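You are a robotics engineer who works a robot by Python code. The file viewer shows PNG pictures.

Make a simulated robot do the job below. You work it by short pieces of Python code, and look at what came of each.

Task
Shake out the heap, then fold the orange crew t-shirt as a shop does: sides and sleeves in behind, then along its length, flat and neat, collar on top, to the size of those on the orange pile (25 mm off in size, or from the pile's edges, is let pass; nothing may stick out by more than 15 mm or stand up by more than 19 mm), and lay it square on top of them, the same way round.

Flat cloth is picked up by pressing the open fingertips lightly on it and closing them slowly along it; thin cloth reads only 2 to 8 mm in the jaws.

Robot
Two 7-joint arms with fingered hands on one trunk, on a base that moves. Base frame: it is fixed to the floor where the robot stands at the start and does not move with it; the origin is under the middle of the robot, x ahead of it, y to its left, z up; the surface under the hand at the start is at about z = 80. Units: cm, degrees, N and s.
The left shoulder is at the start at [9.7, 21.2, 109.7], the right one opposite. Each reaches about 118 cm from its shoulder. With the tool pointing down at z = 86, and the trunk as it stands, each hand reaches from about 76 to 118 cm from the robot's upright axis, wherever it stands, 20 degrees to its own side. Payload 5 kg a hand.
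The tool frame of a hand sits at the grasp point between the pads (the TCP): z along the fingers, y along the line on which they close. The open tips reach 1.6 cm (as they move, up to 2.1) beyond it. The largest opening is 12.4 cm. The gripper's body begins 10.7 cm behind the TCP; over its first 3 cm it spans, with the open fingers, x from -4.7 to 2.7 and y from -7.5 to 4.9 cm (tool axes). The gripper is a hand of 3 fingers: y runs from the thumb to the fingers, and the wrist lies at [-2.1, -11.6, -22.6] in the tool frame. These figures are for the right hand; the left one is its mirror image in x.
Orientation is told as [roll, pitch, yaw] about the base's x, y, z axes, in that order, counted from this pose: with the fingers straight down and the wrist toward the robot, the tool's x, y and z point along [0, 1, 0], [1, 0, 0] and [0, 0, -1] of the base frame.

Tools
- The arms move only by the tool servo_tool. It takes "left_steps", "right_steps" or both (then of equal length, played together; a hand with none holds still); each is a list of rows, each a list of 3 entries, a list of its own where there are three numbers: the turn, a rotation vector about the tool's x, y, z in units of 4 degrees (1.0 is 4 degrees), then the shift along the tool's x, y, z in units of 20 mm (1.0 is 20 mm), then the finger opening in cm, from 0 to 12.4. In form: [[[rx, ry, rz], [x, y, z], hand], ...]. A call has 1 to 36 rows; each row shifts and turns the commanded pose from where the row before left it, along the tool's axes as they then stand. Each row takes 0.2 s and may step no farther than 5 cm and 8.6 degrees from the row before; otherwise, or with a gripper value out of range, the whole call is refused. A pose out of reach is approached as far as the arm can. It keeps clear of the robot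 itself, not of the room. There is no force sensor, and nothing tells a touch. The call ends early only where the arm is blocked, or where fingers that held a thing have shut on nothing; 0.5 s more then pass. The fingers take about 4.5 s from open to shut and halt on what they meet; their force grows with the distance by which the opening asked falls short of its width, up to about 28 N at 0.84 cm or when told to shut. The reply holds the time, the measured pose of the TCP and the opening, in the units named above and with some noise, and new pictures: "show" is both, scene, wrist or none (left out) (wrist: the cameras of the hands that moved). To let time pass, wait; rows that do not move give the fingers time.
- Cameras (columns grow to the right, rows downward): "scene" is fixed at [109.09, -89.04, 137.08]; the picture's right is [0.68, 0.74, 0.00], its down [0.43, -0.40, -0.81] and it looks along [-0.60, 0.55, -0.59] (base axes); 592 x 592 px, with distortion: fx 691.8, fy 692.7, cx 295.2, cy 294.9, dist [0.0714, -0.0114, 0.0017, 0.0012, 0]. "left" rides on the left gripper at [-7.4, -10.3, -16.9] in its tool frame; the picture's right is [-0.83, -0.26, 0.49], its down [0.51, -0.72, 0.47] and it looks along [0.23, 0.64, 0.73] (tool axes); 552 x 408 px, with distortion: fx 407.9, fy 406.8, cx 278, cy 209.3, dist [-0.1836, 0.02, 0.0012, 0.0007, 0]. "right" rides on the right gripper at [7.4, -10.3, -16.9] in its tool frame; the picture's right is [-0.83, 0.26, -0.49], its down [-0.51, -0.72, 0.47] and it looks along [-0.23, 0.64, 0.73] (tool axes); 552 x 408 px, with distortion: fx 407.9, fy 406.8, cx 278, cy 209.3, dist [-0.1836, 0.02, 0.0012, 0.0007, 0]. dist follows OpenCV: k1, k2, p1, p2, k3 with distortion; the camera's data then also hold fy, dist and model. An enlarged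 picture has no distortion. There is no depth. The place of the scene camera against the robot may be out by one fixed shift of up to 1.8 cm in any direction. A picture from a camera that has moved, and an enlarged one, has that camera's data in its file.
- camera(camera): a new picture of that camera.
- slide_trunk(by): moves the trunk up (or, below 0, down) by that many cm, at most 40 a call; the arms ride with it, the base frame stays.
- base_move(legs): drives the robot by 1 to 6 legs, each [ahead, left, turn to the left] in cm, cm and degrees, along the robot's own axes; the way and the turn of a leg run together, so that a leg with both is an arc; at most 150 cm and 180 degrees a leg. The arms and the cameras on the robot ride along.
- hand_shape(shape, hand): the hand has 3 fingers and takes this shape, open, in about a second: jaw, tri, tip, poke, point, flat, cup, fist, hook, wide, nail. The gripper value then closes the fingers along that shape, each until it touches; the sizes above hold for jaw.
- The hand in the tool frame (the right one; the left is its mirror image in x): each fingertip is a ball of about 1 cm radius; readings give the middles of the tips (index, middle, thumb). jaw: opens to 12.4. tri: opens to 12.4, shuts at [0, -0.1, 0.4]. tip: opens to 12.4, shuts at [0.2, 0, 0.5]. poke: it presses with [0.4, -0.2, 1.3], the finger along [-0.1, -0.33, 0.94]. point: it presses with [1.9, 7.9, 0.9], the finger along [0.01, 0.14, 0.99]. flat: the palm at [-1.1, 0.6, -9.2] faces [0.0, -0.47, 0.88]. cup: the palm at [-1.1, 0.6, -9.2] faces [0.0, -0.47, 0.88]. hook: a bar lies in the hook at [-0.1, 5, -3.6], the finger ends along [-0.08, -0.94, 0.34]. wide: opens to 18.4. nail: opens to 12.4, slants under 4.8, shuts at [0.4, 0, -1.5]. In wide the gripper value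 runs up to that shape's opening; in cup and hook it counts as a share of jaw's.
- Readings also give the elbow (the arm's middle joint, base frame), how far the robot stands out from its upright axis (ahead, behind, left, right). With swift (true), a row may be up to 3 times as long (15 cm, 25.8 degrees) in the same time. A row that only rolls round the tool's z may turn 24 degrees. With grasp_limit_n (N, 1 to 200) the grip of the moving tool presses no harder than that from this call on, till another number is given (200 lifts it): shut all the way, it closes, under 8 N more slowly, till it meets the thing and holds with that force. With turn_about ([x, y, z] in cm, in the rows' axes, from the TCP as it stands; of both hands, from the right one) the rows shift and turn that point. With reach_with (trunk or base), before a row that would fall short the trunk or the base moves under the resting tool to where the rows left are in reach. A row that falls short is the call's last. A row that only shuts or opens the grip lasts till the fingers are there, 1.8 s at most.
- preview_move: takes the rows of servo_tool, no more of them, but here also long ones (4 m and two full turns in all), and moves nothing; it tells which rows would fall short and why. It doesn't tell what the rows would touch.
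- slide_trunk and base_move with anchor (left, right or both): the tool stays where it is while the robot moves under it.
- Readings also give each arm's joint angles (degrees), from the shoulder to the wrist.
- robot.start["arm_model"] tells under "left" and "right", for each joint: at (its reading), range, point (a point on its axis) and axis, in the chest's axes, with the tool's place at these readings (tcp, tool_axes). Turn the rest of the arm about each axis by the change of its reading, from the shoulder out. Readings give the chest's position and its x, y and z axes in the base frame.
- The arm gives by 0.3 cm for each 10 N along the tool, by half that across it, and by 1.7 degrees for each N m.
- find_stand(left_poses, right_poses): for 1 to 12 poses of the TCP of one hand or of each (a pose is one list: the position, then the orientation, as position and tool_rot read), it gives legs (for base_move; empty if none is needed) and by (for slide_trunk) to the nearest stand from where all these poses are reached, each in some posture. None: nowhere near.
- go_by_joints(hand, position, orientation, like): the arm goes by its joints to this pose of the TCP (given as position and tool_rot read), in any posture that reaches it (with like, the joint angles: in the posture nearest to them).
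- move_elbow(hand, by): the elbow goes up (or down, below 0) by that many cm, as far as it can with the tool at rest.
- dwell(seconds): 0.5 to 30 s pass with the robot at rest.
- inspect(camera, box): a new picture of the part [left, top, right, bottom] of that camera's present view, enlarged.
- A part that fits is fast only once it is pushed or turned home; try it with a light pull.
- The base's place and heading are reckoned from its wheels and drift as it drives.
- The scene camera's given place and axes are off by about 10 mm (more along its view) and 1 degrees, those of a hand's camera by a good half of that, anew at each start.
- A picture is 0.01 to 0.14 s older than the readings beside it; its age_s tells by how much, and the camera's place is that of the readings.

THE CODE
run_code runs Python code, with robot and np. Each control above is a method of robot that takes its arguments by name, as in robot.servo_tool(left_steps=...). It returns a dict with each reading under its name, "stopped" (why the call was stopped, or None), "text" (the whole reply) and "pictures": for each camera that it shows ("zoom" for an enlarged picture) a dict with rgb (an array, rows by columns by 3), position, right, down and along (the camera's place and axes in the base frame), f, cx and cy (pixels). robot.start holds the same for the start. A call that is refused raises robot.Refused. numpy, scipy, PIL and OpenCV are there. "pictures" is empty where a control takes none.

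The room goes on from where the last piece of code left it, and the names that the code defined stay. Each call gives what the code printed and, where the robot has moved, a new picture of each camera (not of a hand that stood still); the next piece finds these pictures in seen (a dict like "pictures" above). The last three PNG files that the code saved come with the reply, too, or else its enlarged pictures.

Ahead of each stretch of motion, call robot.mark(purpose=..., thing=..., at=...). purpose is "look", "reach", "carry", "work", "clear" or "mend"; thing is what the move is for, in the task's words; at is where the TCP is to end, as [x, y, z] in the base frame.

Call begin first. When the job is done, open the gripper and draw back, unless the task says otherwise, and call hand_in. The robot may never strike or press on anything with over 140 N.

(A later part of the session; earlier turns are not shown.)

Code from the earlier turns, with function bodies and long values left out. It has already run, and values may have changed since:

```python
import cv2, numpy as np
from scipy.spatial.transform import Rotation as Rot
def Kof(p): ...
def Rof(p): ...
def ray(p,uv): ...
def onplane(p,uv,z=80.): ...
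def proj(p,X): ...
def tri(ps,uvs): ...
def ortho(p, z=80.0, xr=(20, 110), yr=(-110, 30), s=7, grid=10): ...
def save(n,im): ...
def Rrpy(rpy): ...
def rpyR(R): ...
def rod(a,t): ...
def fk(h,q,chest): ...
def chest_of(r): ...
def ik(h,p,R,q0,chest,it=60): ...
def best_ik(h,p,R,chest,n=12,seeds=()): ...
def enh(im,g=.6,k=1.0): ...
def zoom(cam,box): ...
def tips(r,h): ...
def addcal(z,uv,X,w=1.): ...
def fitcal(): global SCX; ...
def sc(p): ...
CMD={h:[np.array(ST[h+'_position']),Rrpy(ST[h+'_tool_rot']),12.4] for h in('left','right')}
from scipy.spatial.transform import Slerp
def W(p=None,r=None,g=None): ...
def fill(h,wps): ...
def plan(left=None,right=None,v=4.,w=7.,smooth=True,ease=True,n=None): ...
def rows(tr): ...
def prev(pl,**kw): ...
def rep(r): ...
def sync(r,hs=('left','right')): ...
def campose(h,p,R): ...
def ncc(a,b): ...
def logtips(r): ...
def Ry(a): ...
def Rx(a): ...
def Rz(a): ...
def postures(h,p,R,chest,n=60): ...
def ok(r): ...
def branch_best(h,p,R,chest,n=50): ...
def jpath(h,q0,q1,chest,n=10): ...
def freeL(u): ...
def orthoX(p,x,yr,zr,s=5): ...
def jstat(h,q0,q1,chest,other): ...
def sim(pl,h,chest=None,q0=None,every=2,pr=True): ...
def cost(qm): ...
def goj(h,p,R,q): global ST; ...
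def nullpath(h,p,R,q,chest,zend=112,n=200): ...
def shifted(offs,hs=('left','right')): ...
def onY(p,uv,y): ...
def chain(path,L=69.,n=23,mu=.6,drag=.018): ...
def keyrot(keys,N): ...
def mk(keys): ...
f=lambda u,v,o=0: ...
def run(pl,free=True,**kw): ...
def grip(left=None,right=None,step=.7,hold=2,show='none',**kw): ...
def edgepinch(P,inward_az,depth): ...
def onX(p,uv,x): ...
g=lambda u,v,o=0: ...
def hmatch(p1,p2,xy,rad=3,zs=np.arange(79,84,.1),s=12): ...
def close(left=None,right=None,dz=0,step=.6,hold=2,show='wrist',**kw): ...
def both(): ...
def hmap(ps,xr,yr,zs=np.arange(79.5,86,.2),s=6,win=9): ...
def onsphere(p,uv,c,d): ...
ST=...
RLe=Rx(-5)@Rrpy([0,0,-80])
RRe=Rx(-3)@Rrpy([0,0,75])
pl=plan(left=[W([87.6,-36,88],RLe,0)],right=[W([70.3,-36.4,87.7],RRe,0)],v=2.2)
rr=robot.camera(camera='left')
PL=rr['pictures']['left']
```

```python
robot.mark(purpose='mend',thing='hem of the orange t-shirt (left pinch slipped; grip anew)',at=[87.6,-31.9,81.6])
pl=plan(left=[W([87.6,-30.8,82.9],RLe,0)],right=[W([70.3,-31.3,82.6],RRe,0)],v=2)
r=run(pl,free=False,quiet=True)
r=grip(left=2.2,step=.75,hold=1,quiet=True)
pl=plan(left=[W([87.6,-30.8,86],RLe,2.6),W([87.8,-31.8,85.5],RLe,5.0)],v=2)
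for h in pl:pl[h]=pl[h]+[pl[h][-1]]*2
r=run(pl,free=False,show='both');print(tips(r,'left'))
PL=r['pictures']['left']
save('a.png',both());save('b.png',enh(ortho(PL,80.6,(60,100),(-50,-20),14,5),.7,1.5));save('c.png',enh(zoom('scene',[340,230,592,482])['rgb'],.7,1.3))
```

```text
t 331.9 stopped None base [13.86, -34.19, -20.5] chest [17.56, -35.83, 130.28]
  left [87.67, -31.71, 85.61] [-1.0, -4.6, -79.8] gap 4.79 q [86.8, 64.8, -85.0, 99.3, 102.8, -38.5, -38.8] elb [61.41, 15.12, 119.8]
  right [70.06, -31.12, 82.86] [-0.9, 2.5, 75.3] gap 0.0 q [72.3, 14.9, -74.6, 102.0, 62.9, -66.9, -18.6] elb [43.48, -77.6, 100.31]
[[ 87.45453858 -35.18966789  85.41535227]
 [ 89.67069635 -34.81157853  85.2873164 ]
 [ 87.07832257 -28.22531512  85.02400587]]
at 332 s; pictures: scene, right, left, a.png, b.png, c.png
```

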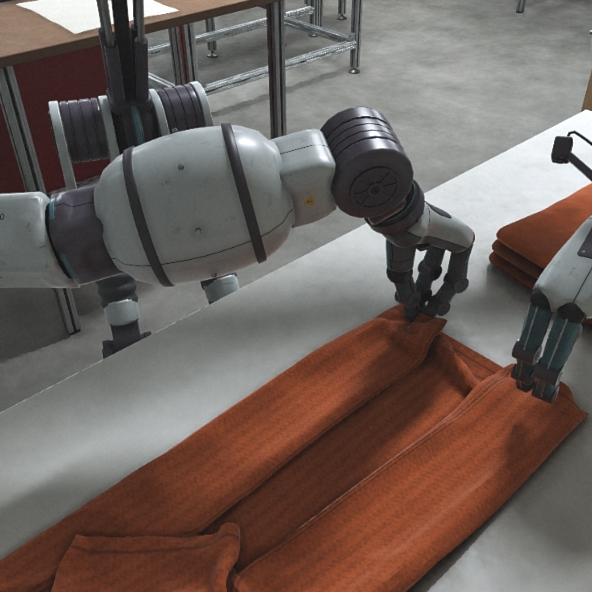

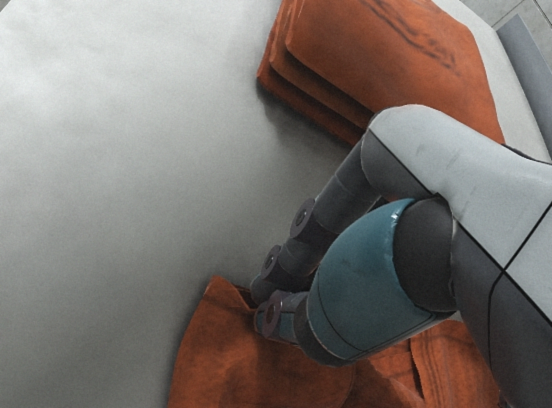

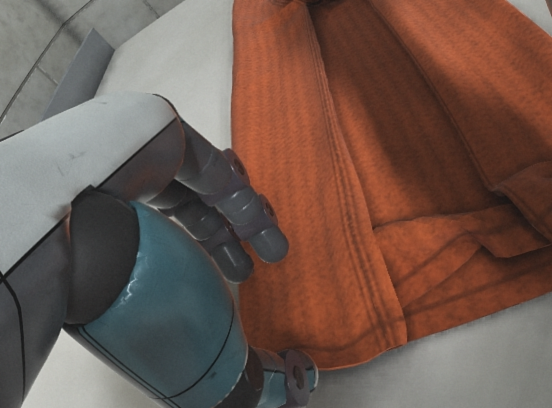

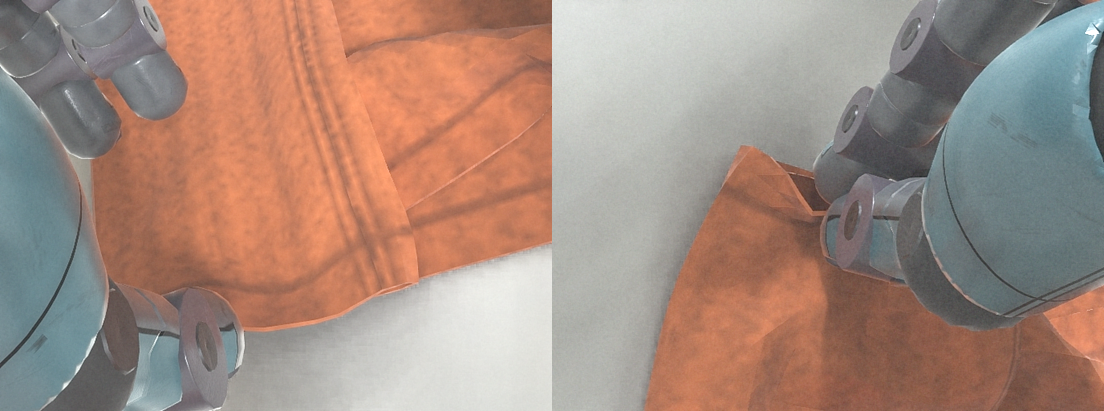

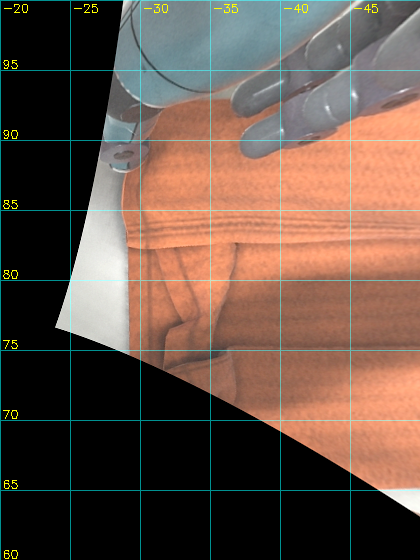

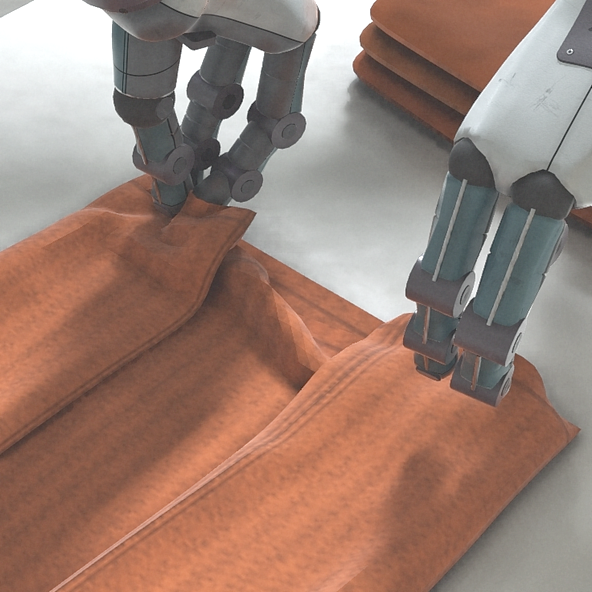

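```python
pl=plan(left=[W([87.7,-30.6,84],RLe,5.0),W([87.7,-30.7,81.7],RLe,5.0)],v=1.3)
for h in pl:pl[h]=pl[h]+[pl[h][-1]]
r=run(pl,free=False,show='wrist');print(tips(r,'left'))
save('a.png',both())
```

```text
t 333.1 stopped None base [13.86, -34.19, -20.5] chest [17.51, -35.81, 130.29]
  left [87.55, -30.57, 81.97] [-0.9, -4.5, -79.7] gap 4.82 q [83.2, 64.4, -84.6, 97.1, 103.9, -36.6, -42.6] elb [60.99, 15.01, 118.39]
  right [70.03, -31.14, 82.84] [-0.9, 2.5, 75.3] gap 0.0 q [72.3, 14.9, -74.6, 102.0, 62.9, -66.9, -18.6] elb [43.48, -77.6, 100.31]
[[ 87.34137148 -34.04966532  81.76800157]
 [ 89.55698956 -33.6671461   81.64384215]
 [ 87.03936534 -27.05866405  81.39801042]]
at 333 s; pictures: scene, left, a.png
```

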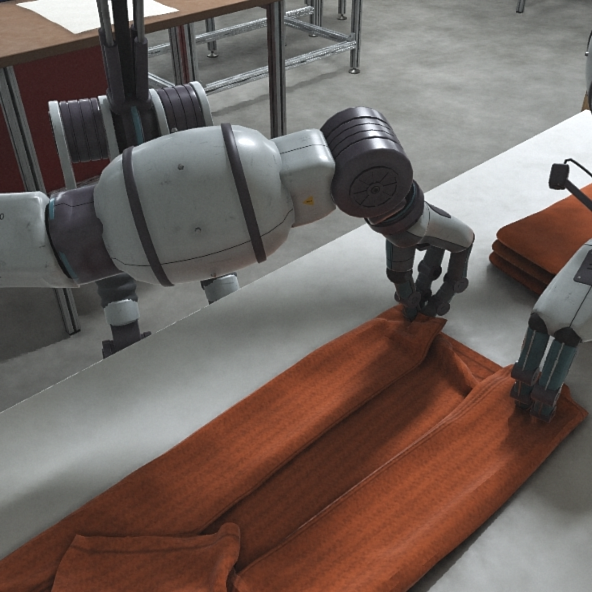

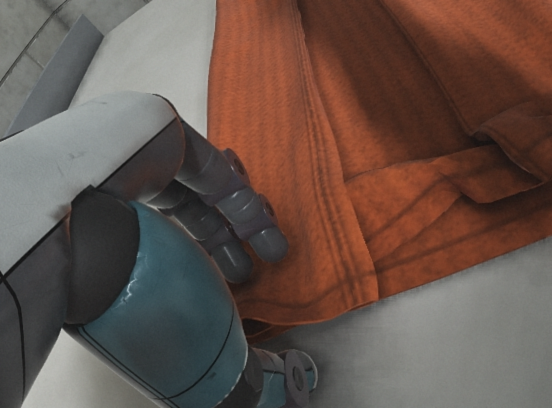

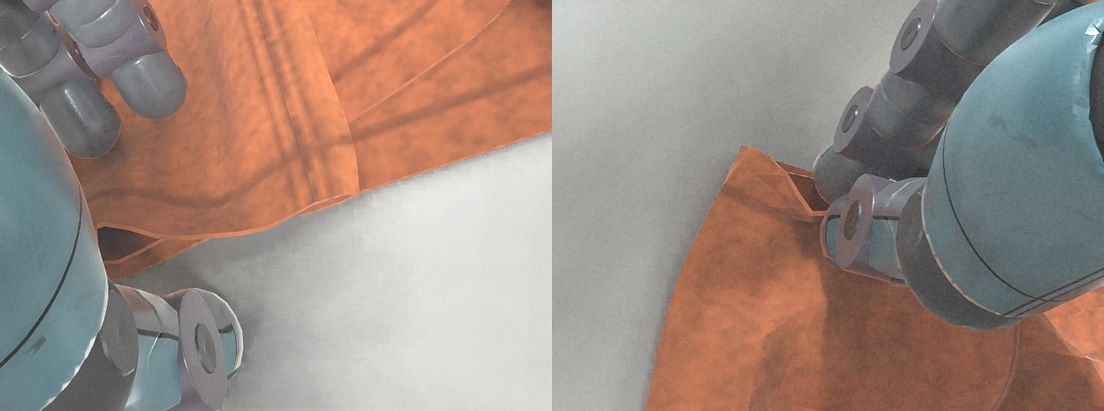

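```python
r=close(left=[0,-0.7,0.0],show='none',quiet=True)
robot.mark(purpose='work',thing='orange t-shirt (fold along its length)',at=[87.9,-92.7,84])
pl=plan(left=[W([87.7,-36,88],RLe,0)],right=[W([70.2,-36.4,87.7],RRe,0)],v=2.2)
for h in pl:pl[h]=pl[h]+[pl[h][-1]]
r=run(pl,free=False,show='both')
save('a.png',both());save('b.png',enh(zoom('scene',[340,230,592,482])['rgb'],.7,1.3))
```

```text
t 337.7 stopped None base [13.86, -34.19, -20.5] chest [17.58, -35.78, 130.25]
  left [87.68, -35.96, 88.01] [-1.0, -4.6, -79.8] gap 0.5 q [90.3, 61.8, -86.3, 100.3, 99.1, -39.4, -31.8] elb [63.3, 12.9, 120.3]
  right [69.97, -36.22, 87.86] [-0.9, 2.5, 75.3] gap 0.0 q [74.9, 19.9, -71.0, 106.8, 68.0, -70.1, -19.4] elb [42.72, -81.7, 102.81]
at 338 s; pictures: scene, right, left, a.png, b.png
```

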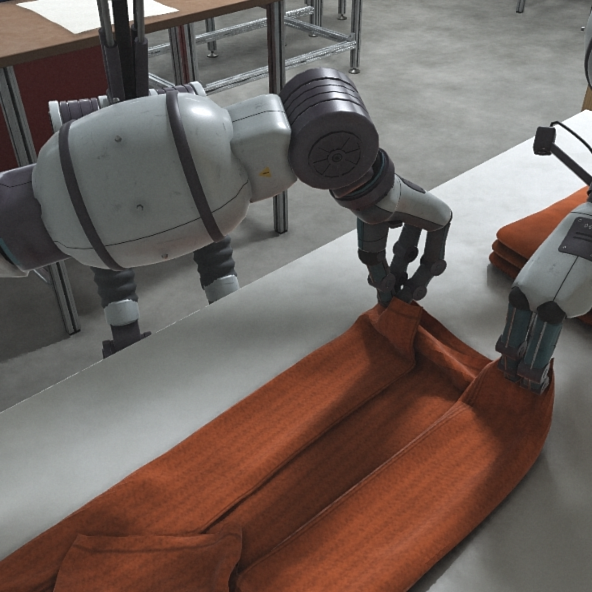

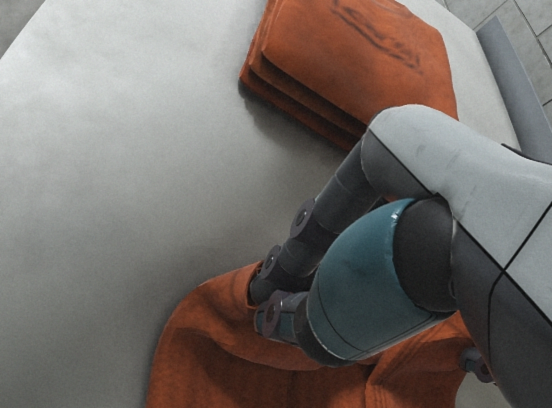

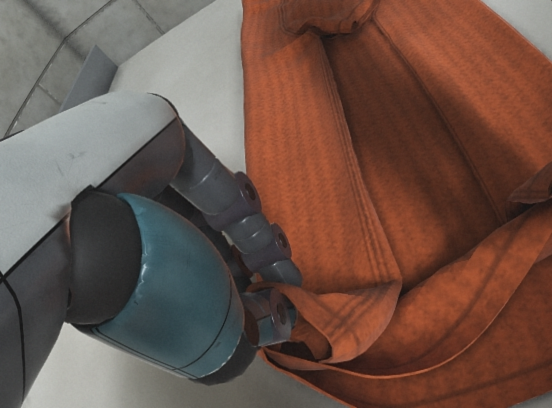

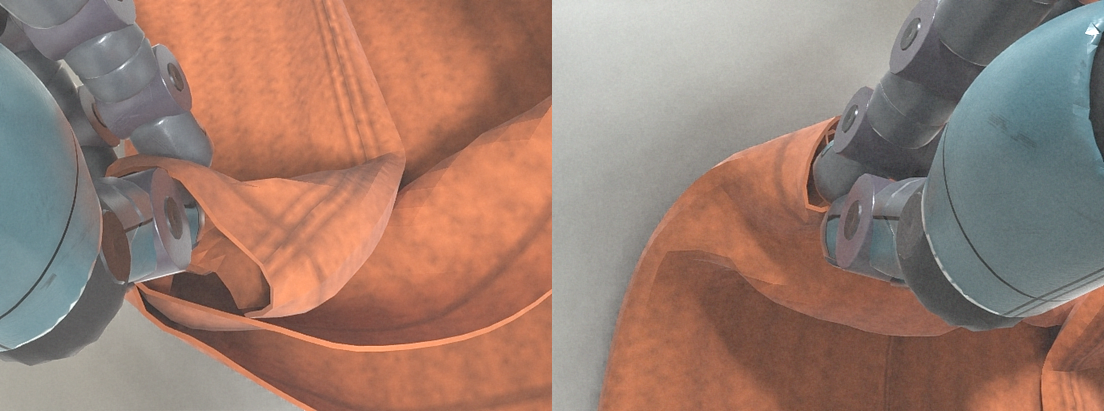

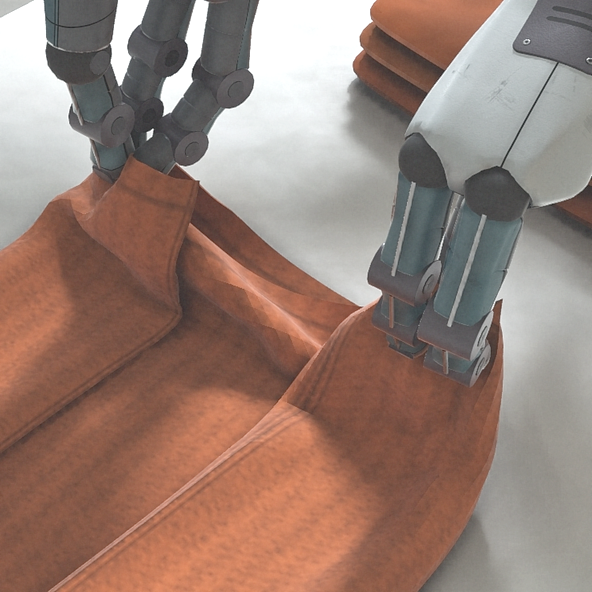

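```python
pl=plan(left=[W([88.2,-60.5,109.5],RLe,0)],right=[W([70.2,-61,109.3],RRe,0)],v=3.2)
o=sim(pl,'right',chest_of(ST),every=30)
if ok(prev(pl)):
    r=run(pl,free=False,show='both')
```

```text
0 [ 70. -36.  88.] [ 75.  20. -71. 106.  68. -70. -19.] e 0.0 elb [ 43. -82. 103.]
11 [ 70. -61. 109.] [ 87.  40. -54. 109.  96. -85. -32.] e 0.0 elb [ 36. -95. 115.]
rows 11 | every row is in reach
left fingertips at the last pose, as now bent (base frame): [[87.4, -61.8, 109.1], [89.8, -61.1, 109.3], [88.0, -60.1, 109.3]]
right fingertips at the last pose, as now bent (base frame): [[69.3, -60.6, 108.9], [71.4, -61.4, 109.1], [69.8, -62.0, 109.1]]
t 340.5 stopped None base [13.86, -34.2, -20.5] chest [17.54, -35.82, 130.35]
  left [88.13, -60.54, 109.43] [-1.1, -4.4, -79.9] gap 0.47 q [108.4, 38.1, -83.8, 92.7, 93.0, -53.2, -6.4] elb [73.29, -5.39, 127.81]
  right [69.98, -60.96, 109.45] [-0.8, 2.5, 75.2] gap 0.0 q [86.8, 39.7, -54.0, 109.2, 95.7, -84.5, -32.0] elb [35.81, -95.4, 115.29]
at 340 s; pictures: scene, right, left
```

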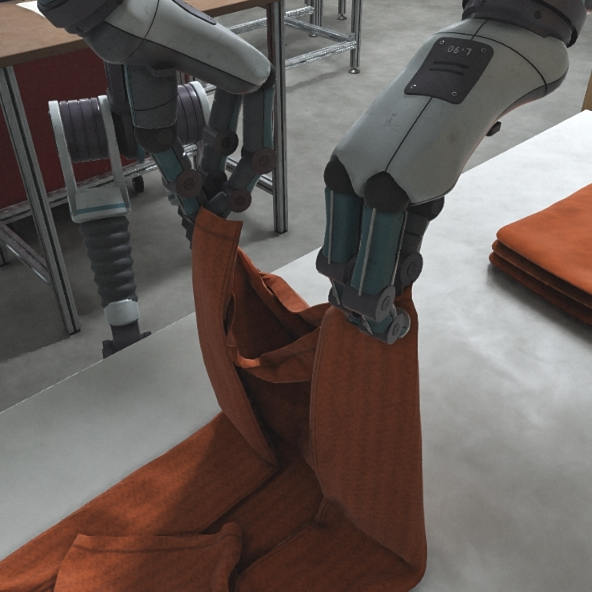

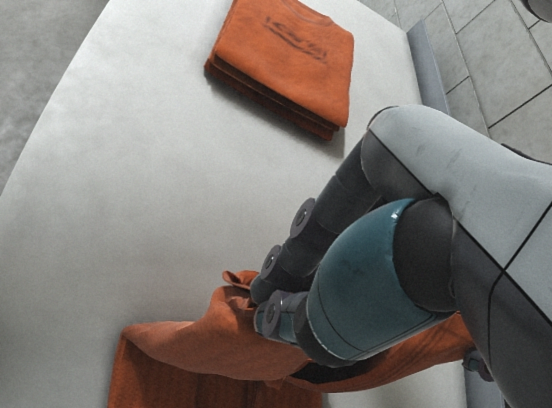

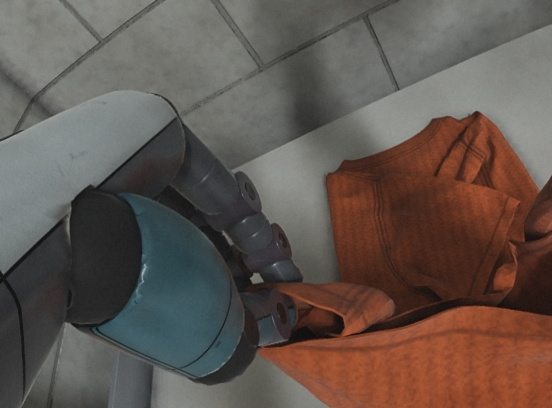

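```python
zs=sc(zoom('scene',[160,180,460,480]));zr=zoom('right',[90,240,500,408]);zl=zoom('left',[230,220,552,408])
save('a.png',enh(zs['rgb'],.6,1.5));save('b.png',enh(zr['rgb'],.7,1.5));save('c.png',enh(zl['rgb'],.7,1.5))
PS=sc(robot.camera(camera='scene')['pictures']['scene']);PR=robot.camera(camera='right')['pictures']['right']
print(onplane(PS,[[425,575],[222,410]],81),onplane(PR,[[123,328]],81))
```

```text
[[ 92.70093139 -58.52547497  81.        ]
 [ 65.38345767 -59.59973673  81.        ]] [[ 66.02631822 -58.01567545  81.        ]]
at 342 s; pictures: a.png, b.png, c.png
```

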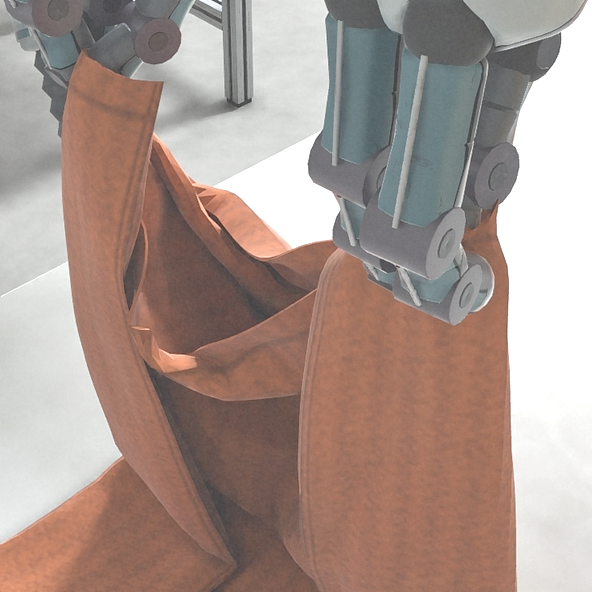

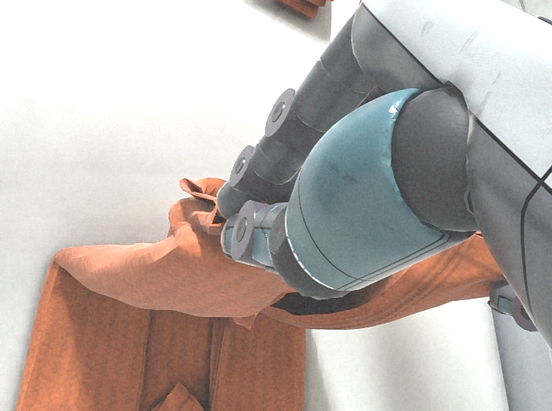

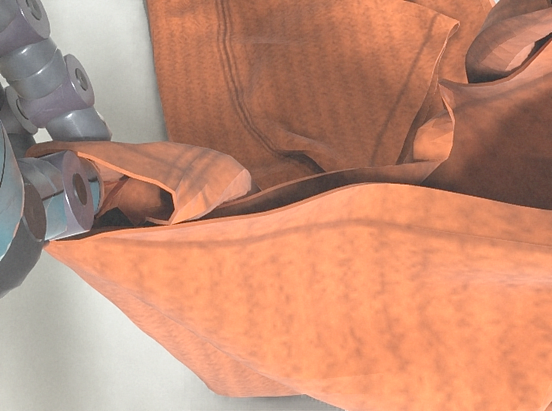

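```python
RLe2=Rx(-5)@Rrpy([0,0,-76]);RRe2=Rx(-5)@Rrpy([0,0,62])
pl=plan(left=[W([89.0,-67.5,110.6],RLe,0),W([89.2,-81.5,96.8],RLe2,0)],right=[W([68.8,-68,110.3],RRe,0),W([68.8,-82,96.5],RRe2,0)],v=2.6)
o=sim(pl,'right',chest_of(ST),every=3)
if ok(prev(pl)) and min(x[2][3][1] for x in o)>-106.5:
    r=run(pl,free=False,show='both')
    PS=sc(r['pictures']['scene']);save('a.png',enh(ortho(PS,81.3,(60,100),(-84,-42),12,5),.7,1.3))
```

```text
0 [ 70. -61. 109.] [ 87.  39. -54. 109.  95. -85. -32.] e 0.0 elb [ 36. -95. 115.]
3 [ 69. -67. 110.] [ 86.  45. -52. 108.  99. -86. -37.] e 0.0 elb [ 32. -98. 116.]
6 [ 69. -72. 109.] [ 85.  49. -51. 106.  99. -86. -40.] e 0.0 elb [ 29. -99. 117.]
9 [ 69. -77. 105.] [ 81.  52. -50. 104.  97. -83. -43.] e 0.0 elb [  26. -100.  116.]
12 [ 69. -81.  98.] [ 76.  55. -51. 101.  94. -77. -47.] e 0.0 elb [  23. -100.  114.]
13 [ 69. -82.  96.] [ 75.  55. -51. 100.  93. -76. -47.] e 0.0 elb [  22. -100.  113.]
rows 13 | every row is in reach
left fingertips at the last pose, as now bent (base frame): [[88.4, -82.8, 96.3], [90.8, -81.9, 96.4], [88.9, -81.0, 96.5]]
right fingertips at the last pose, as now bent (base frame): [[68.1, -81.4, 96.0], [70.0, -82.7, 96.3], [68.3, -82.9, 96.2]]
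t 344.9 stopped None base [13.86, -34.19, -20.5] chest [17.55, -35.8, 130.33]
  left [89.11, -81.46, 96.65] [-1.4, -4.8, -76.2] gap 0.47 q [102.1, 12.5, -88.3, 66.0, 85.4, -44.1, -3.5] elb [73.01, -26.49, 121.81]
  right [68.79, -81.88, 96.49] [-2.5, 4.2, 62.4] gap 0.0 q [74.7, 55.1, -51.7, 100.5, 93.4, -75.3, -47.8] elb [22.3, -100.29, 113.51]
at 345 s; pictures: scene, right, left, a.png
```

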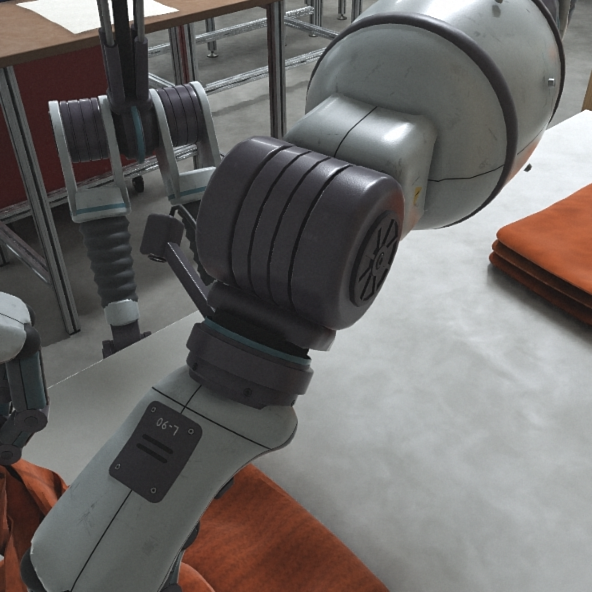

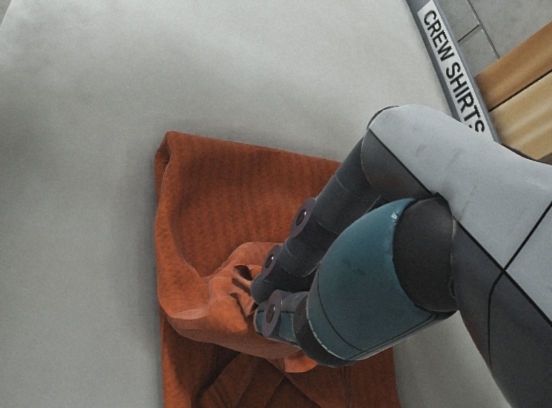

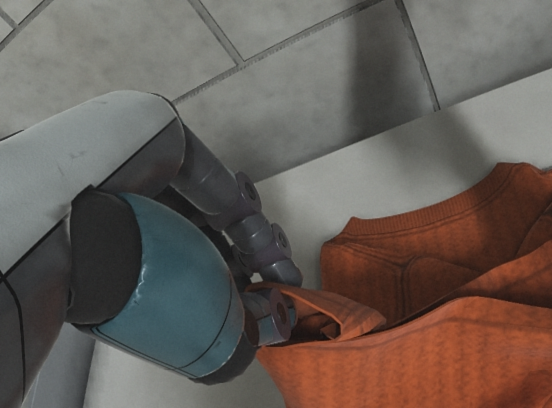

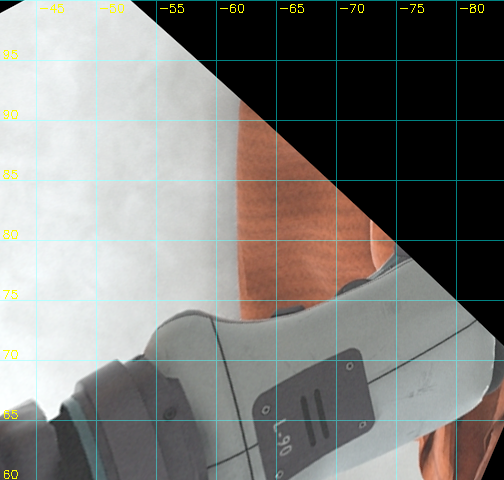

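```python
pl=plan(left=[W([88.4,-88.3,91.8],RLe2,0),W([88.0,-92.6,84.6],RLe2,0)],right=[W([69.8,-88.8,91.5],RRe2,0),W([70.2,-93.2,84.3],RRe2,0)],v=2.2)
o=sim(pl,'right',chest_of(ST),every=3)
if ok(prev(pl)) and min(x[2][3][1] for x in o)>-106.5:
    r=run(pl,free=False,show='both')
    PR=r['pictures']['right'];PL=r['pictures']['left'];save('a.png',np.hstack([enh(ortho(PR,81.8,(58,100),(-102,-55),11,5),.7,1.5),enh(ortho(PL,81.8,(58,100),(-102,-55),11,5),.7,1.5)]))
```

```text
0 [ 69. -82.  96.] [ 75.  55. -52. 100.  93. -75. -47.] e 0.0 elb [  22. -100.  114.]
3 [ 70. -87.  93.] [ 73.  55. -52.  93.  94. -75. -56.] e 0.0 elb [  22. -100.  113.]
6 [ 70. -92.  88.] [ 71.  54. -52.  85.  95. -73. -64.] e 0.0 elb [ 22. -99. 111.]
8 [ 70. -93.  84.] [ 70.  53. -52.  81.  95. -72. -68.] e 0.0 elb [ 23. -99. 110.]
rows 8 | every row is in reach
left fingertips at the last pose, as now bent (base frame): [[87.2, -93.8, 84.1], [89.6, -92.9, 84.2], [87.7, -92.0, 84.2]]
right fingertips at the last pose, as now bent (base frame): [[69.7, -92.4, 83.7], [71.5, -93.8, 84.0], [69.8, -94.1, 83.9]]
t 347.5 stopped None base [13.86, -34.19, -20.5] chest [17.53, -35.77, 130.41]
  left [87.85, -92.49, 84.33] [-1.4, -4.8, -76.2] gap 0.47 q [93.0, -8.2, -84.7, 33.8, 88.6, -39.3, -21.0] elb [64.7, -41.8, 115.11]
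  right [70.21, -92.95, 84.27] [-2.5, 4.2, 62.4] gap 0.0 q [69.7, 52.5, -52.1, 80.7, 95.1, -72.3, -68.5] elb [22.59, -98.89, 110.3]
at 348 s; pictures: scene, right, left, a.png
```

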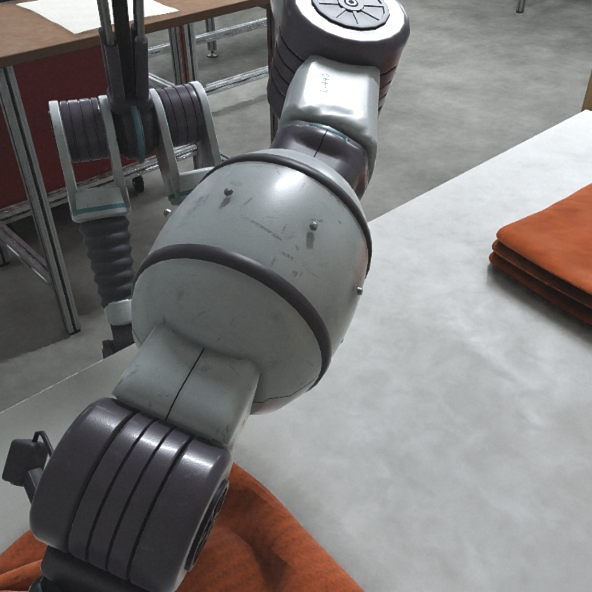

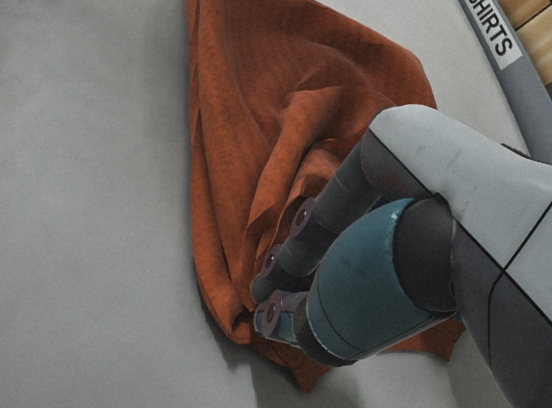

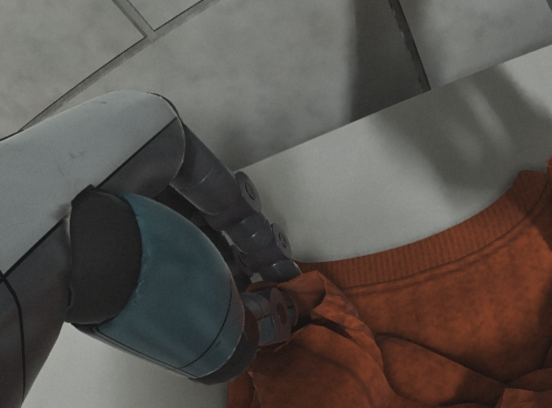

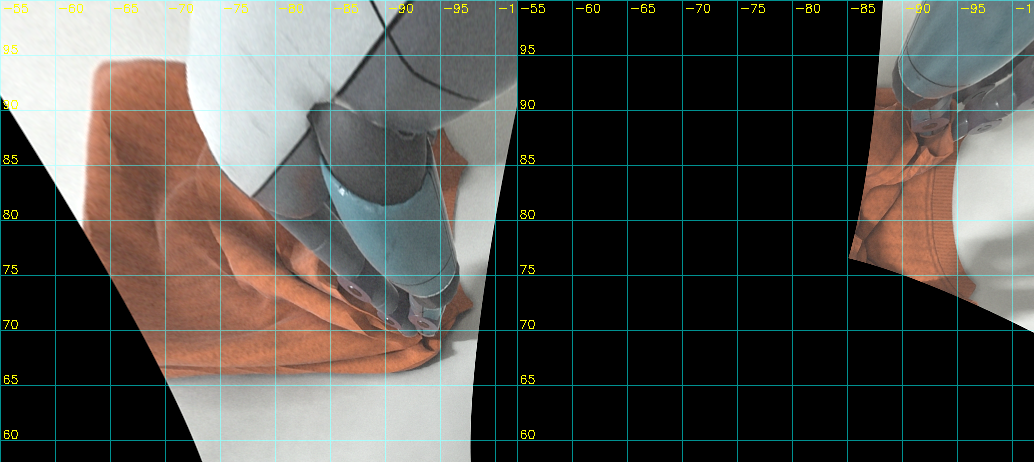

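```python
robot.mark(purpose='clear',thing='hem of the orange t-shirt',at=[88,-92,89])
pl=plan(left=[W([88.0,-92.6,83.8],RLe2,0)],right=[W([70.2,-93.2,83.6],RRe2,0)],v=1)
r=run(pl,free=False,quiet=True)
r=grip(left=2.2,right=2.2,step=.75,hold=2,quiet=True)
robot.mark(purpose='mend',thing='hem of the orange t-shirt (bunched; come over it to pull it flat)',at=[88,-68,98])
pl=plan(left=[W([88,-92.3,89],RLe2,2.2),W([89,-68,99],Rrpy([0,0,-62]),3)],right=[W([70.2,-93.0,89],RRe2,2.2),W([64,-92,96],Rx(-3)@Rrpy([0,0,52]),3)],v=3.2)
o=sim(pl,'right',chest_of(ST),every=30)
if ok(prev(pl)) and min(x[2][3][1] for x in o)>-106.5:
    r=run(pl,show='both')
    PR=r['pictures']['right'];PL=r['pictures']['left'];save('a.png',np.hstack([enh(ortho(PR,81.8,(58,100),(-102,-55),13,5),.7,1.5),enh(ortho(PL,81.8,(58,100),(-102,-55),13,5),.7,1.5)]))
```

```text
0 [ 70. -93.  84.] [ 69.  52. -52.  80.  95. -72. -68.] e 0.0 elb [ 23. -99. 110.]
15 [ 64. -92.  96.] [ 69.  65. -48.  98.  99. -70. -50.] e 0.0 elb [  14. -102.  116.]
rows 15 | every row is in reach
left fingertips at the last pose, as now bent (base frame): [[89.2, -70.1, 98.4], [91.3, -69.1, 98.3], [88.0, -66.1, 98.6]]
right fingertips at the last pose, as now bent (base frame): [[64.6, -89.9, 95.3], [66.6, -91.3, 95.4], [62.7, -93.7, 95.6]]
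t 354.2 stopped None base [13.86, -34.19, -20.5] chest [17.55, -35.81, 130.42]
  left [88.94, -67.98, 98.82] [-0.1, 0.0, -62.1] gap 3.06 q [108.1, 27.5, -95.0, 87.1, 72.9, -48.5, 24.4] elb [74.4, -14.1, 126.7]
  right [63.97, -91.94, 95.87] [-1.7, 2.2, 52.4] gap 2.66 q [69.2, 65.1, -47.9, 98.2, 99.1, -70.1, -50.7] elb [14.29, -102.3, 116.31]
at 354 s; pictures: scene, right, left, a.png
```

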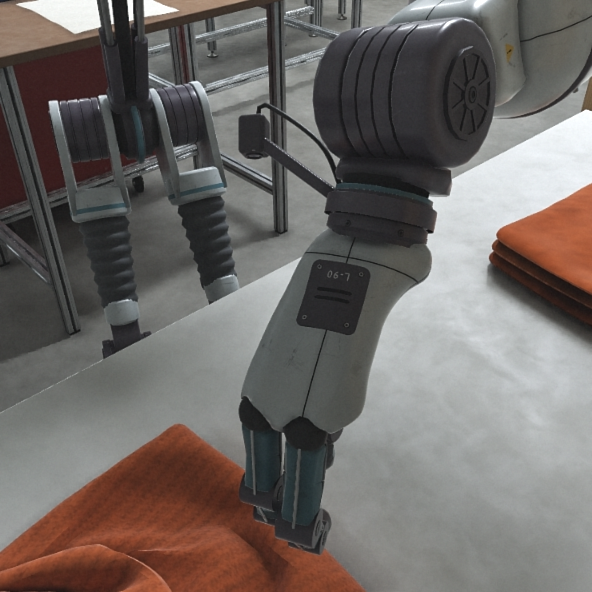

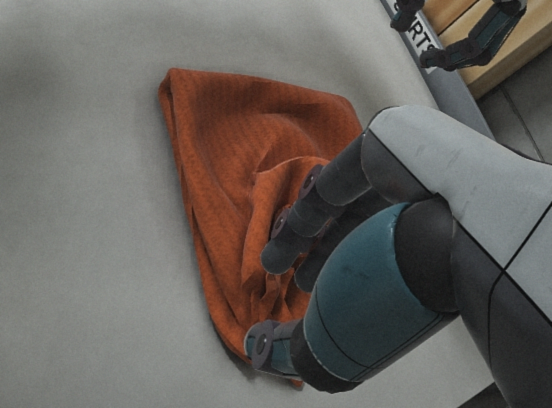

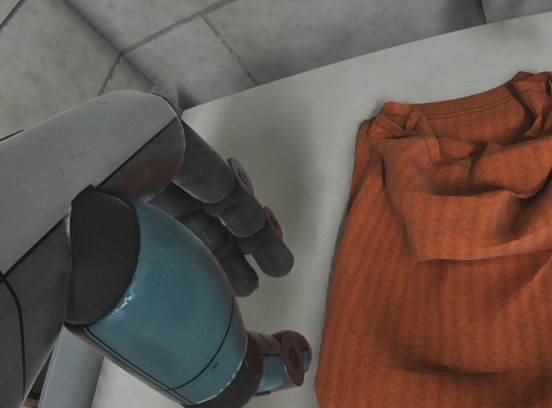

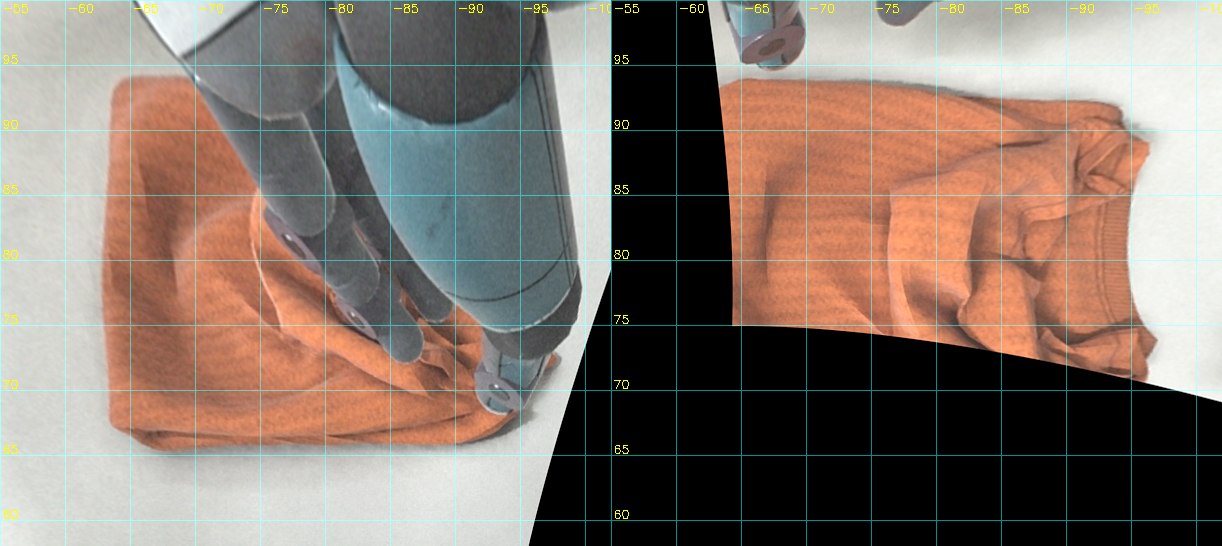

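```python
zl1=zoom('left',[340,80,470,180]);zl2=zoom('left',[370,60,552,280]);zr=zoom('right',[190,130,340,340])
save('a.png',enh(zl1['rgb'],.75,1.6));save('b.png',enh(zl2['rgb'],.75,1.6));save('c.png',enh(zr['rgb'],.75,1.6))
```

```text
at 354 s; pictures: a.png, b.png, c.png
```

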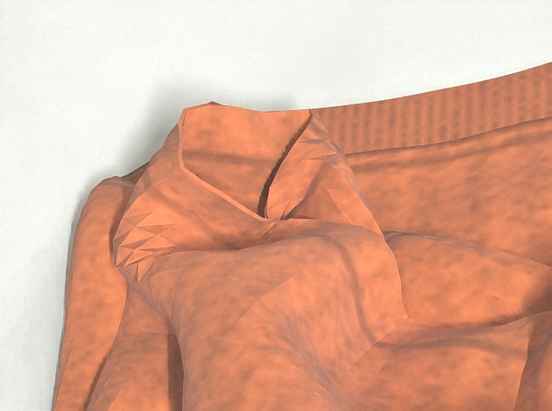

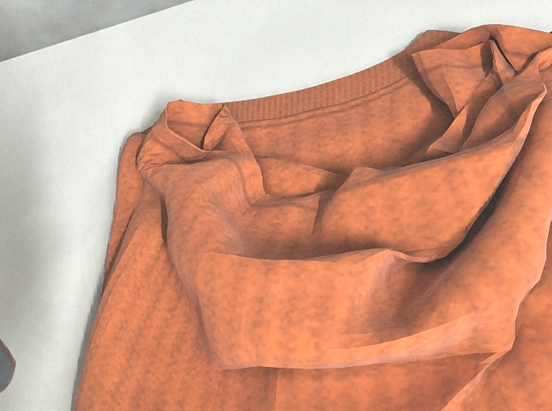

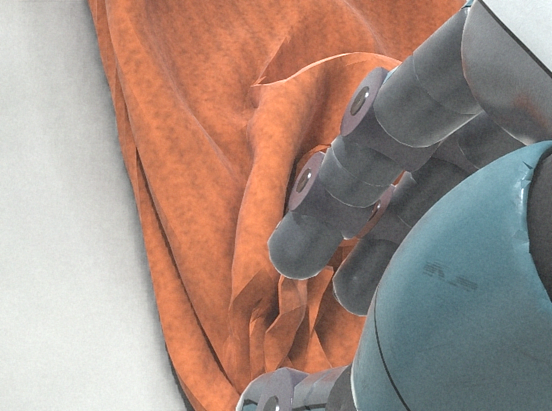

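```python
for h in('left','right'):
    m=robot.start['arm_model'][h];print(h,{k:(v if k in('range',) else '...') for k,v in m.items()} if isinstance(m,dict) else m)
print(ST['text'][:1500])
o=fk('left',np.array(ST['left_joint angles']),chest_of(ST))[2];print(np.round(o,1))
o=fk('right',np.array(ST['right_joint angles']),chest_of(ST))[2];print(np.round(o,1))
```

```text
left {'at': '...', 'range': [[-66.0, 170.0], [-23.0, 147.0], [-147.0, 147.0], [2.0, 144.0], [-164.0, 164.0], [-115.0, 115.0], [-172.0, 172.0]], 'point': '...', 'axis': '...', 'slides': '...', 'tcp': '...', 'tool_axes': '...'}
right {'at': '...', 'range': [[-66.0, 170.0], [-23.0, 147.0], [-147.0, 147.0], [2.0, 144.0], [-164.0, 164.0], [-115.0, 115.0], [-172.0, 172.0]], 'point': '...', 'axis': '...', 'slides': '...', 'tcp': '...', 'tool_axes': '...'}
time: 354.2
left_position: [88.94, -67.98, 98.82]
left_tool_rot: [-0.1, 0.0, -62.1]
left_finger_gap: 3.06
left_shape: jaw
left_fingertips: [[-0.82, 2.44, 0.52], [1.42, 2.45, 0.52], [0.05, -2.57, 0.3]]
left_joint angles: [108.1, 27.5, -95.0, 87.1, 72.9, -48.5, 24.4]
left_elbow: [74.4, -14.1, 126.7]
right_position: [63.97, -91.94, 95.87]
right_tool_rot: [-1.7, 2.2, 52.4]
right_finger_gap: 2.66
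right_shape: jaw
right_fingertips: [[0.92, 2.42, 0.49], [-1.54, 2.51, 0.45], [-0.02, -2.52, 0.4]]
right_joint angles: [69.2, 65.1, -47.9, 98.2, 99.1, -70.1, -50.7]
right_elbow: [14.29, -102.3, 116.31]
left joints allow a turn about the tool's z of: [120.0, -180.0]
right joints allow a turn about the tool's z of: [190.0, -140.0]
trunk travel left (down, up): [-48.5, 7.8]
robot x, y, heading: [13.86, -34.19, -20.5]
stands out: [89.0, 26.0, 49.0, 72.0]
chest position: [17.55, -35.81, 130.42]
chest axes: [[0.8718, -0.3237, -0.3676], [0.348, 0.9375, -0.0001], [0.3446, -0.1278, 0.93]]
[[ 23.7 -24.5 129.7]
 [ 26.7 -16.6 129.7]
 [ 40.9 -14.8 128.9]
 [ 74.5 -14.2 126.7]
 [ 80.4 -27.4 124.9]
 [ 85.4 -56.8 121.3]
 [ 87.  -59.7 117. ]]
[[  14.8  -48.5  129.7]
 [  11.9  -56.3  129.7]
 [  11.6  -70.1  125.6]
 [  14.4 -102.3  116.3]
 [  28.8 -104.3  116.4]
 [  58.6 -101.3  118.9]
 [  60.6  -98.9  114.4]]
at 354 s; pictures: none, as the robot has not moved
```

```python
a_=np.array([np.sin(np.radians(5.8)),np.cos(np.radians(5.8)),0]);b_=np.array([a_[1],-a_[0],0]);F0=np.array([81.0,-15.3,0])
cp,cR=chest_of(ST)
def path_q(h,pts,q0,ch,n=6):
    q=np.array(q0,float);out=[]
    for (p0,R0),(p1,R1) in zip(pts[:-1],pts[1:]):
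        for s in np.linspace(0,1,n+1)[1:]:
            R=Slerp([0,1],Rot.from_matrix([R0,R1]))(s).as_matrix();q,e,P=ik(h,p0+(p1-p0)*s,R,q,ch)
        print('  ',h,p1.round(),q.round(),'e',round(e,1),'elb',P[3].round())
    return q
RLp=Rx(-8)@Rrpy([0,0,-82]);RRp=Rx(-6)@Rrpy([0,0,80])
Q={}
for h,x,R in(('left',90.3,RLp),('right',69.3,RRp)):
    Q[h]=path_q(h,[(CMD[h][0],CMD[h][1]),(np.array([x,-63.5,82]),R),(np.array([x,-52,122.]),R)],ST[h+'_joint angles'],(cp,cR))
for dy,dz in((50,0),(65,0),(65,7)):
    print('base +',dy,'trunk',dz)
    ch=(cp+[0,dy,dz],cR)
    for h,x,s,R in(('left',90.3,10.5,RLp),('right',69.3,-10.5,RRp)):
        R2=Rz(-5.8)@R
        path_q(h,[(np.array([x,-52+dy,122.+dz]),R),(F0+s*b_+43*a_+[0,0,121],R2),(F0+s*b_+30*a_+[0,0,115],R2),(F0+s*b_+[0,0,88],R2)],Q[h],ch)
```

```text
left [ 90. -64.  82.] [ 92.  31. -91.  77.  95. -33. -26.] e 0.0 elb [ 72. -11. 115.]
   left [ 90. -52. 122.] [117.  47. -82.  93. 107. -58. -17.] e 0.0 elb [ 71.   1. 134.]
   right [ 69. -64.  82.] [ 70.  40. -62. 100.  83. -72. -52.] e 0.0 elb [ 30. -93. 105.]
   right [ 69. -52. 122.] [ 98.  28. -53. 108.  99. -94. -21.] e 0.0 elb [ 45. -90. 122.]
base + 50 trunk 0
   left [ 96.  26. 121.] [113.  66. -77.  85. 123. -74. -49.] e 0.0 elb [ 62.  65. 131.]
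   left [ 94.  13. 115.] [109.  59. -80.  90. 118. -63. -41.] e 0.0 elb [ 66.  60. 129.]
   left [ 91. -16.  88.] [ 96.  28. -89.  73. 103. -39. -35.] e 0.0 elb [ 73.  37. 118.]
   right [ 75.  29. 121.] [105.  -3. -65.  93.  84. -85.  -2.] e 0.0 elb [ 58. -18. 126.]
   right [ 74.  16. 115.] [ 98.  12. -64. 103.  85. -84.  -8.] e 0.0 elb [ 53. -29. 120.]
   right [ 71. -14.  88.] [ 76.  42. -65. 103.  85. -71. -44.] e 0.0 elb [ 31. -45. 109.]
base + 65 trunk 0
   left [ 96.  26. 121.] [114.  55. -78.  85. 118. -68. -38.] e 0.0 elb [ 68.  72. 131.]
   left [ 94.  13. 115.] [111.  44. -82.  85. 112. -59. -32.] e 0.0 elb [ 72.  65. 130.]
   left [ 91. -16.  88.] [ 96.   9. -87.  51. 104. -42. -38.] e 0.0 elb [ 71.  36. 117.]
   right [ 75.  29. 121.] [102.  12. -60. 100.  89. -88. -10.] e 0.0 elb [ 54. -14. 124.]
   right [ 74.  16. 115.] [ 95.  26. -58. 105.  91. -88. -19.] e 0.0 elb [ 46. -23. 119.]
   right [ 71. -14.  88.] [ 73.  48. -57.  93.  92. -77. -61.] e 0.0 elb [ 26. -33. 110.]
base + 65 trunk 7
   left [ 96.  26. 121.] [109.  56. -80.  87. 117. -63. -41.] e 0.0 elb [ 68.  73. 136.]
   left [ 94.  13. 115.] [106.  45. -83.  85. 111. -54. -34.] e 0.0 elb [ 72.  65. 134.]
   left [ 91. -16.  88.] [ 91.   5. -86.  44. 106. -40. -46.] e 0.0 elb [ 69.  34. 120.]
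   right [ 75.  29. 121.] [ 97.  13. -63. 102.  85. -85. -11.] e 0.0 elb [ 52. -15. 126.]
   right [ 74.  16. 115.] [ 90.  27. -61. 107.  87. -84. -22.] e 0.0 elb [ 44. -24. 122.]
   right [ 71. -14.  88.] [ 70.  47. -60.  89.  91. -72. -65.] e 0.0 elb [ 26. -32. 115.]
at 354 s; pictures: none, as the robot has not moved
```

```python
RLp=Rx(-9)@Rrpy([0,0,-84]);RRp=Rx(-7)@Rrpy([0,0,82])
robot.mark(purpose='reach',thing='length fold of the orange t-shirt',at=[90.6,-65.1,82.2])
pl=plan(left=[W([90.3,-66,92],RLp,5.0),W([90.6,-65.1,86],RLp,5.0)],right=[W([69.5,-69,92],RRp,5.0),W([70.2,-65.1,86],RRp,5.0)],v=3.5)
o=sim(pl,'right',chest_of(ST),every=30)
if ok(prev(pl)) and min(x[2][3][1] for x in o)>-106.5:
    r=run(pl,show='both');print(tips(r,'left'),tips(r,'right'))
    PR=r['pictures']['right'];PL=r['pictures']['left'];save('a.png',np.hstack([enh(ortho(PR,81.3,(58,100),(-85,-55),13,5),.7,1.5),enh(ortho(PL,81.3,(58,100),(-85,-55),13,5),.7,1.5)]));save('b.png',both())
```

```text
0 [ 64. -92.  96.] [ 69.  65. -48.  98.  99. -70. -51.] e 0.0 elb [  14. -102.  116.]
11 [ 70. -65.  86.] [ 73.  40. -61. 100.  85. -76. -53.] e 0.0 elb [ 31. -94. 107.]
rows 11 | every row is in reach
left fingertips at the last pose, as now bent (base frame): [[90.0, -67.5, 85.9], [92.3, -67.3, 85.9], [90.3, -62.5, 85.4]]
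right fingertips at the last pose, as now bent (base frame): [[69.8, -62.7, 85.2], [72.3, -62.9, 85.3], [70.0, -67.6, 86.0]]
t 356.9 stopped None base [13.86, -34.19, -20.5] chest [17.53, -35.82, 130.28]
  left [90.51, -65.07, 86.1] [-1.1, -8.7, -84.0] gap 4.97 q [93.1, 30.2, -88.3, 77.0, 96.5, -36.3, -27.3] elb [72.31, -11.2, 115.89]
  right [70.31, -65.08, 86.11] [-1.0, 6.9, 81.8] gap 4.82 q [73.4, 40.3, -61.6, 100.3, 85.3, -76.4, -52.9] elb [31.41, -93.92, 107.01]
[[ 89.99568053 -68.68928717  86.13370275]
 [ 92.32320884 -68.44844514  86.10906385]
 [ 90.13490987 -61.56002626  85.23617608]] [[ 69.90904248 -61.67972137  85.23071715]
 [ 72.41922529 -62.00445953  85.20026404]
 [ 69.79041208 -68.66453399  86.1452769 ]]
at 357 s; pictures: scene, right, left, a.png, b.png
```

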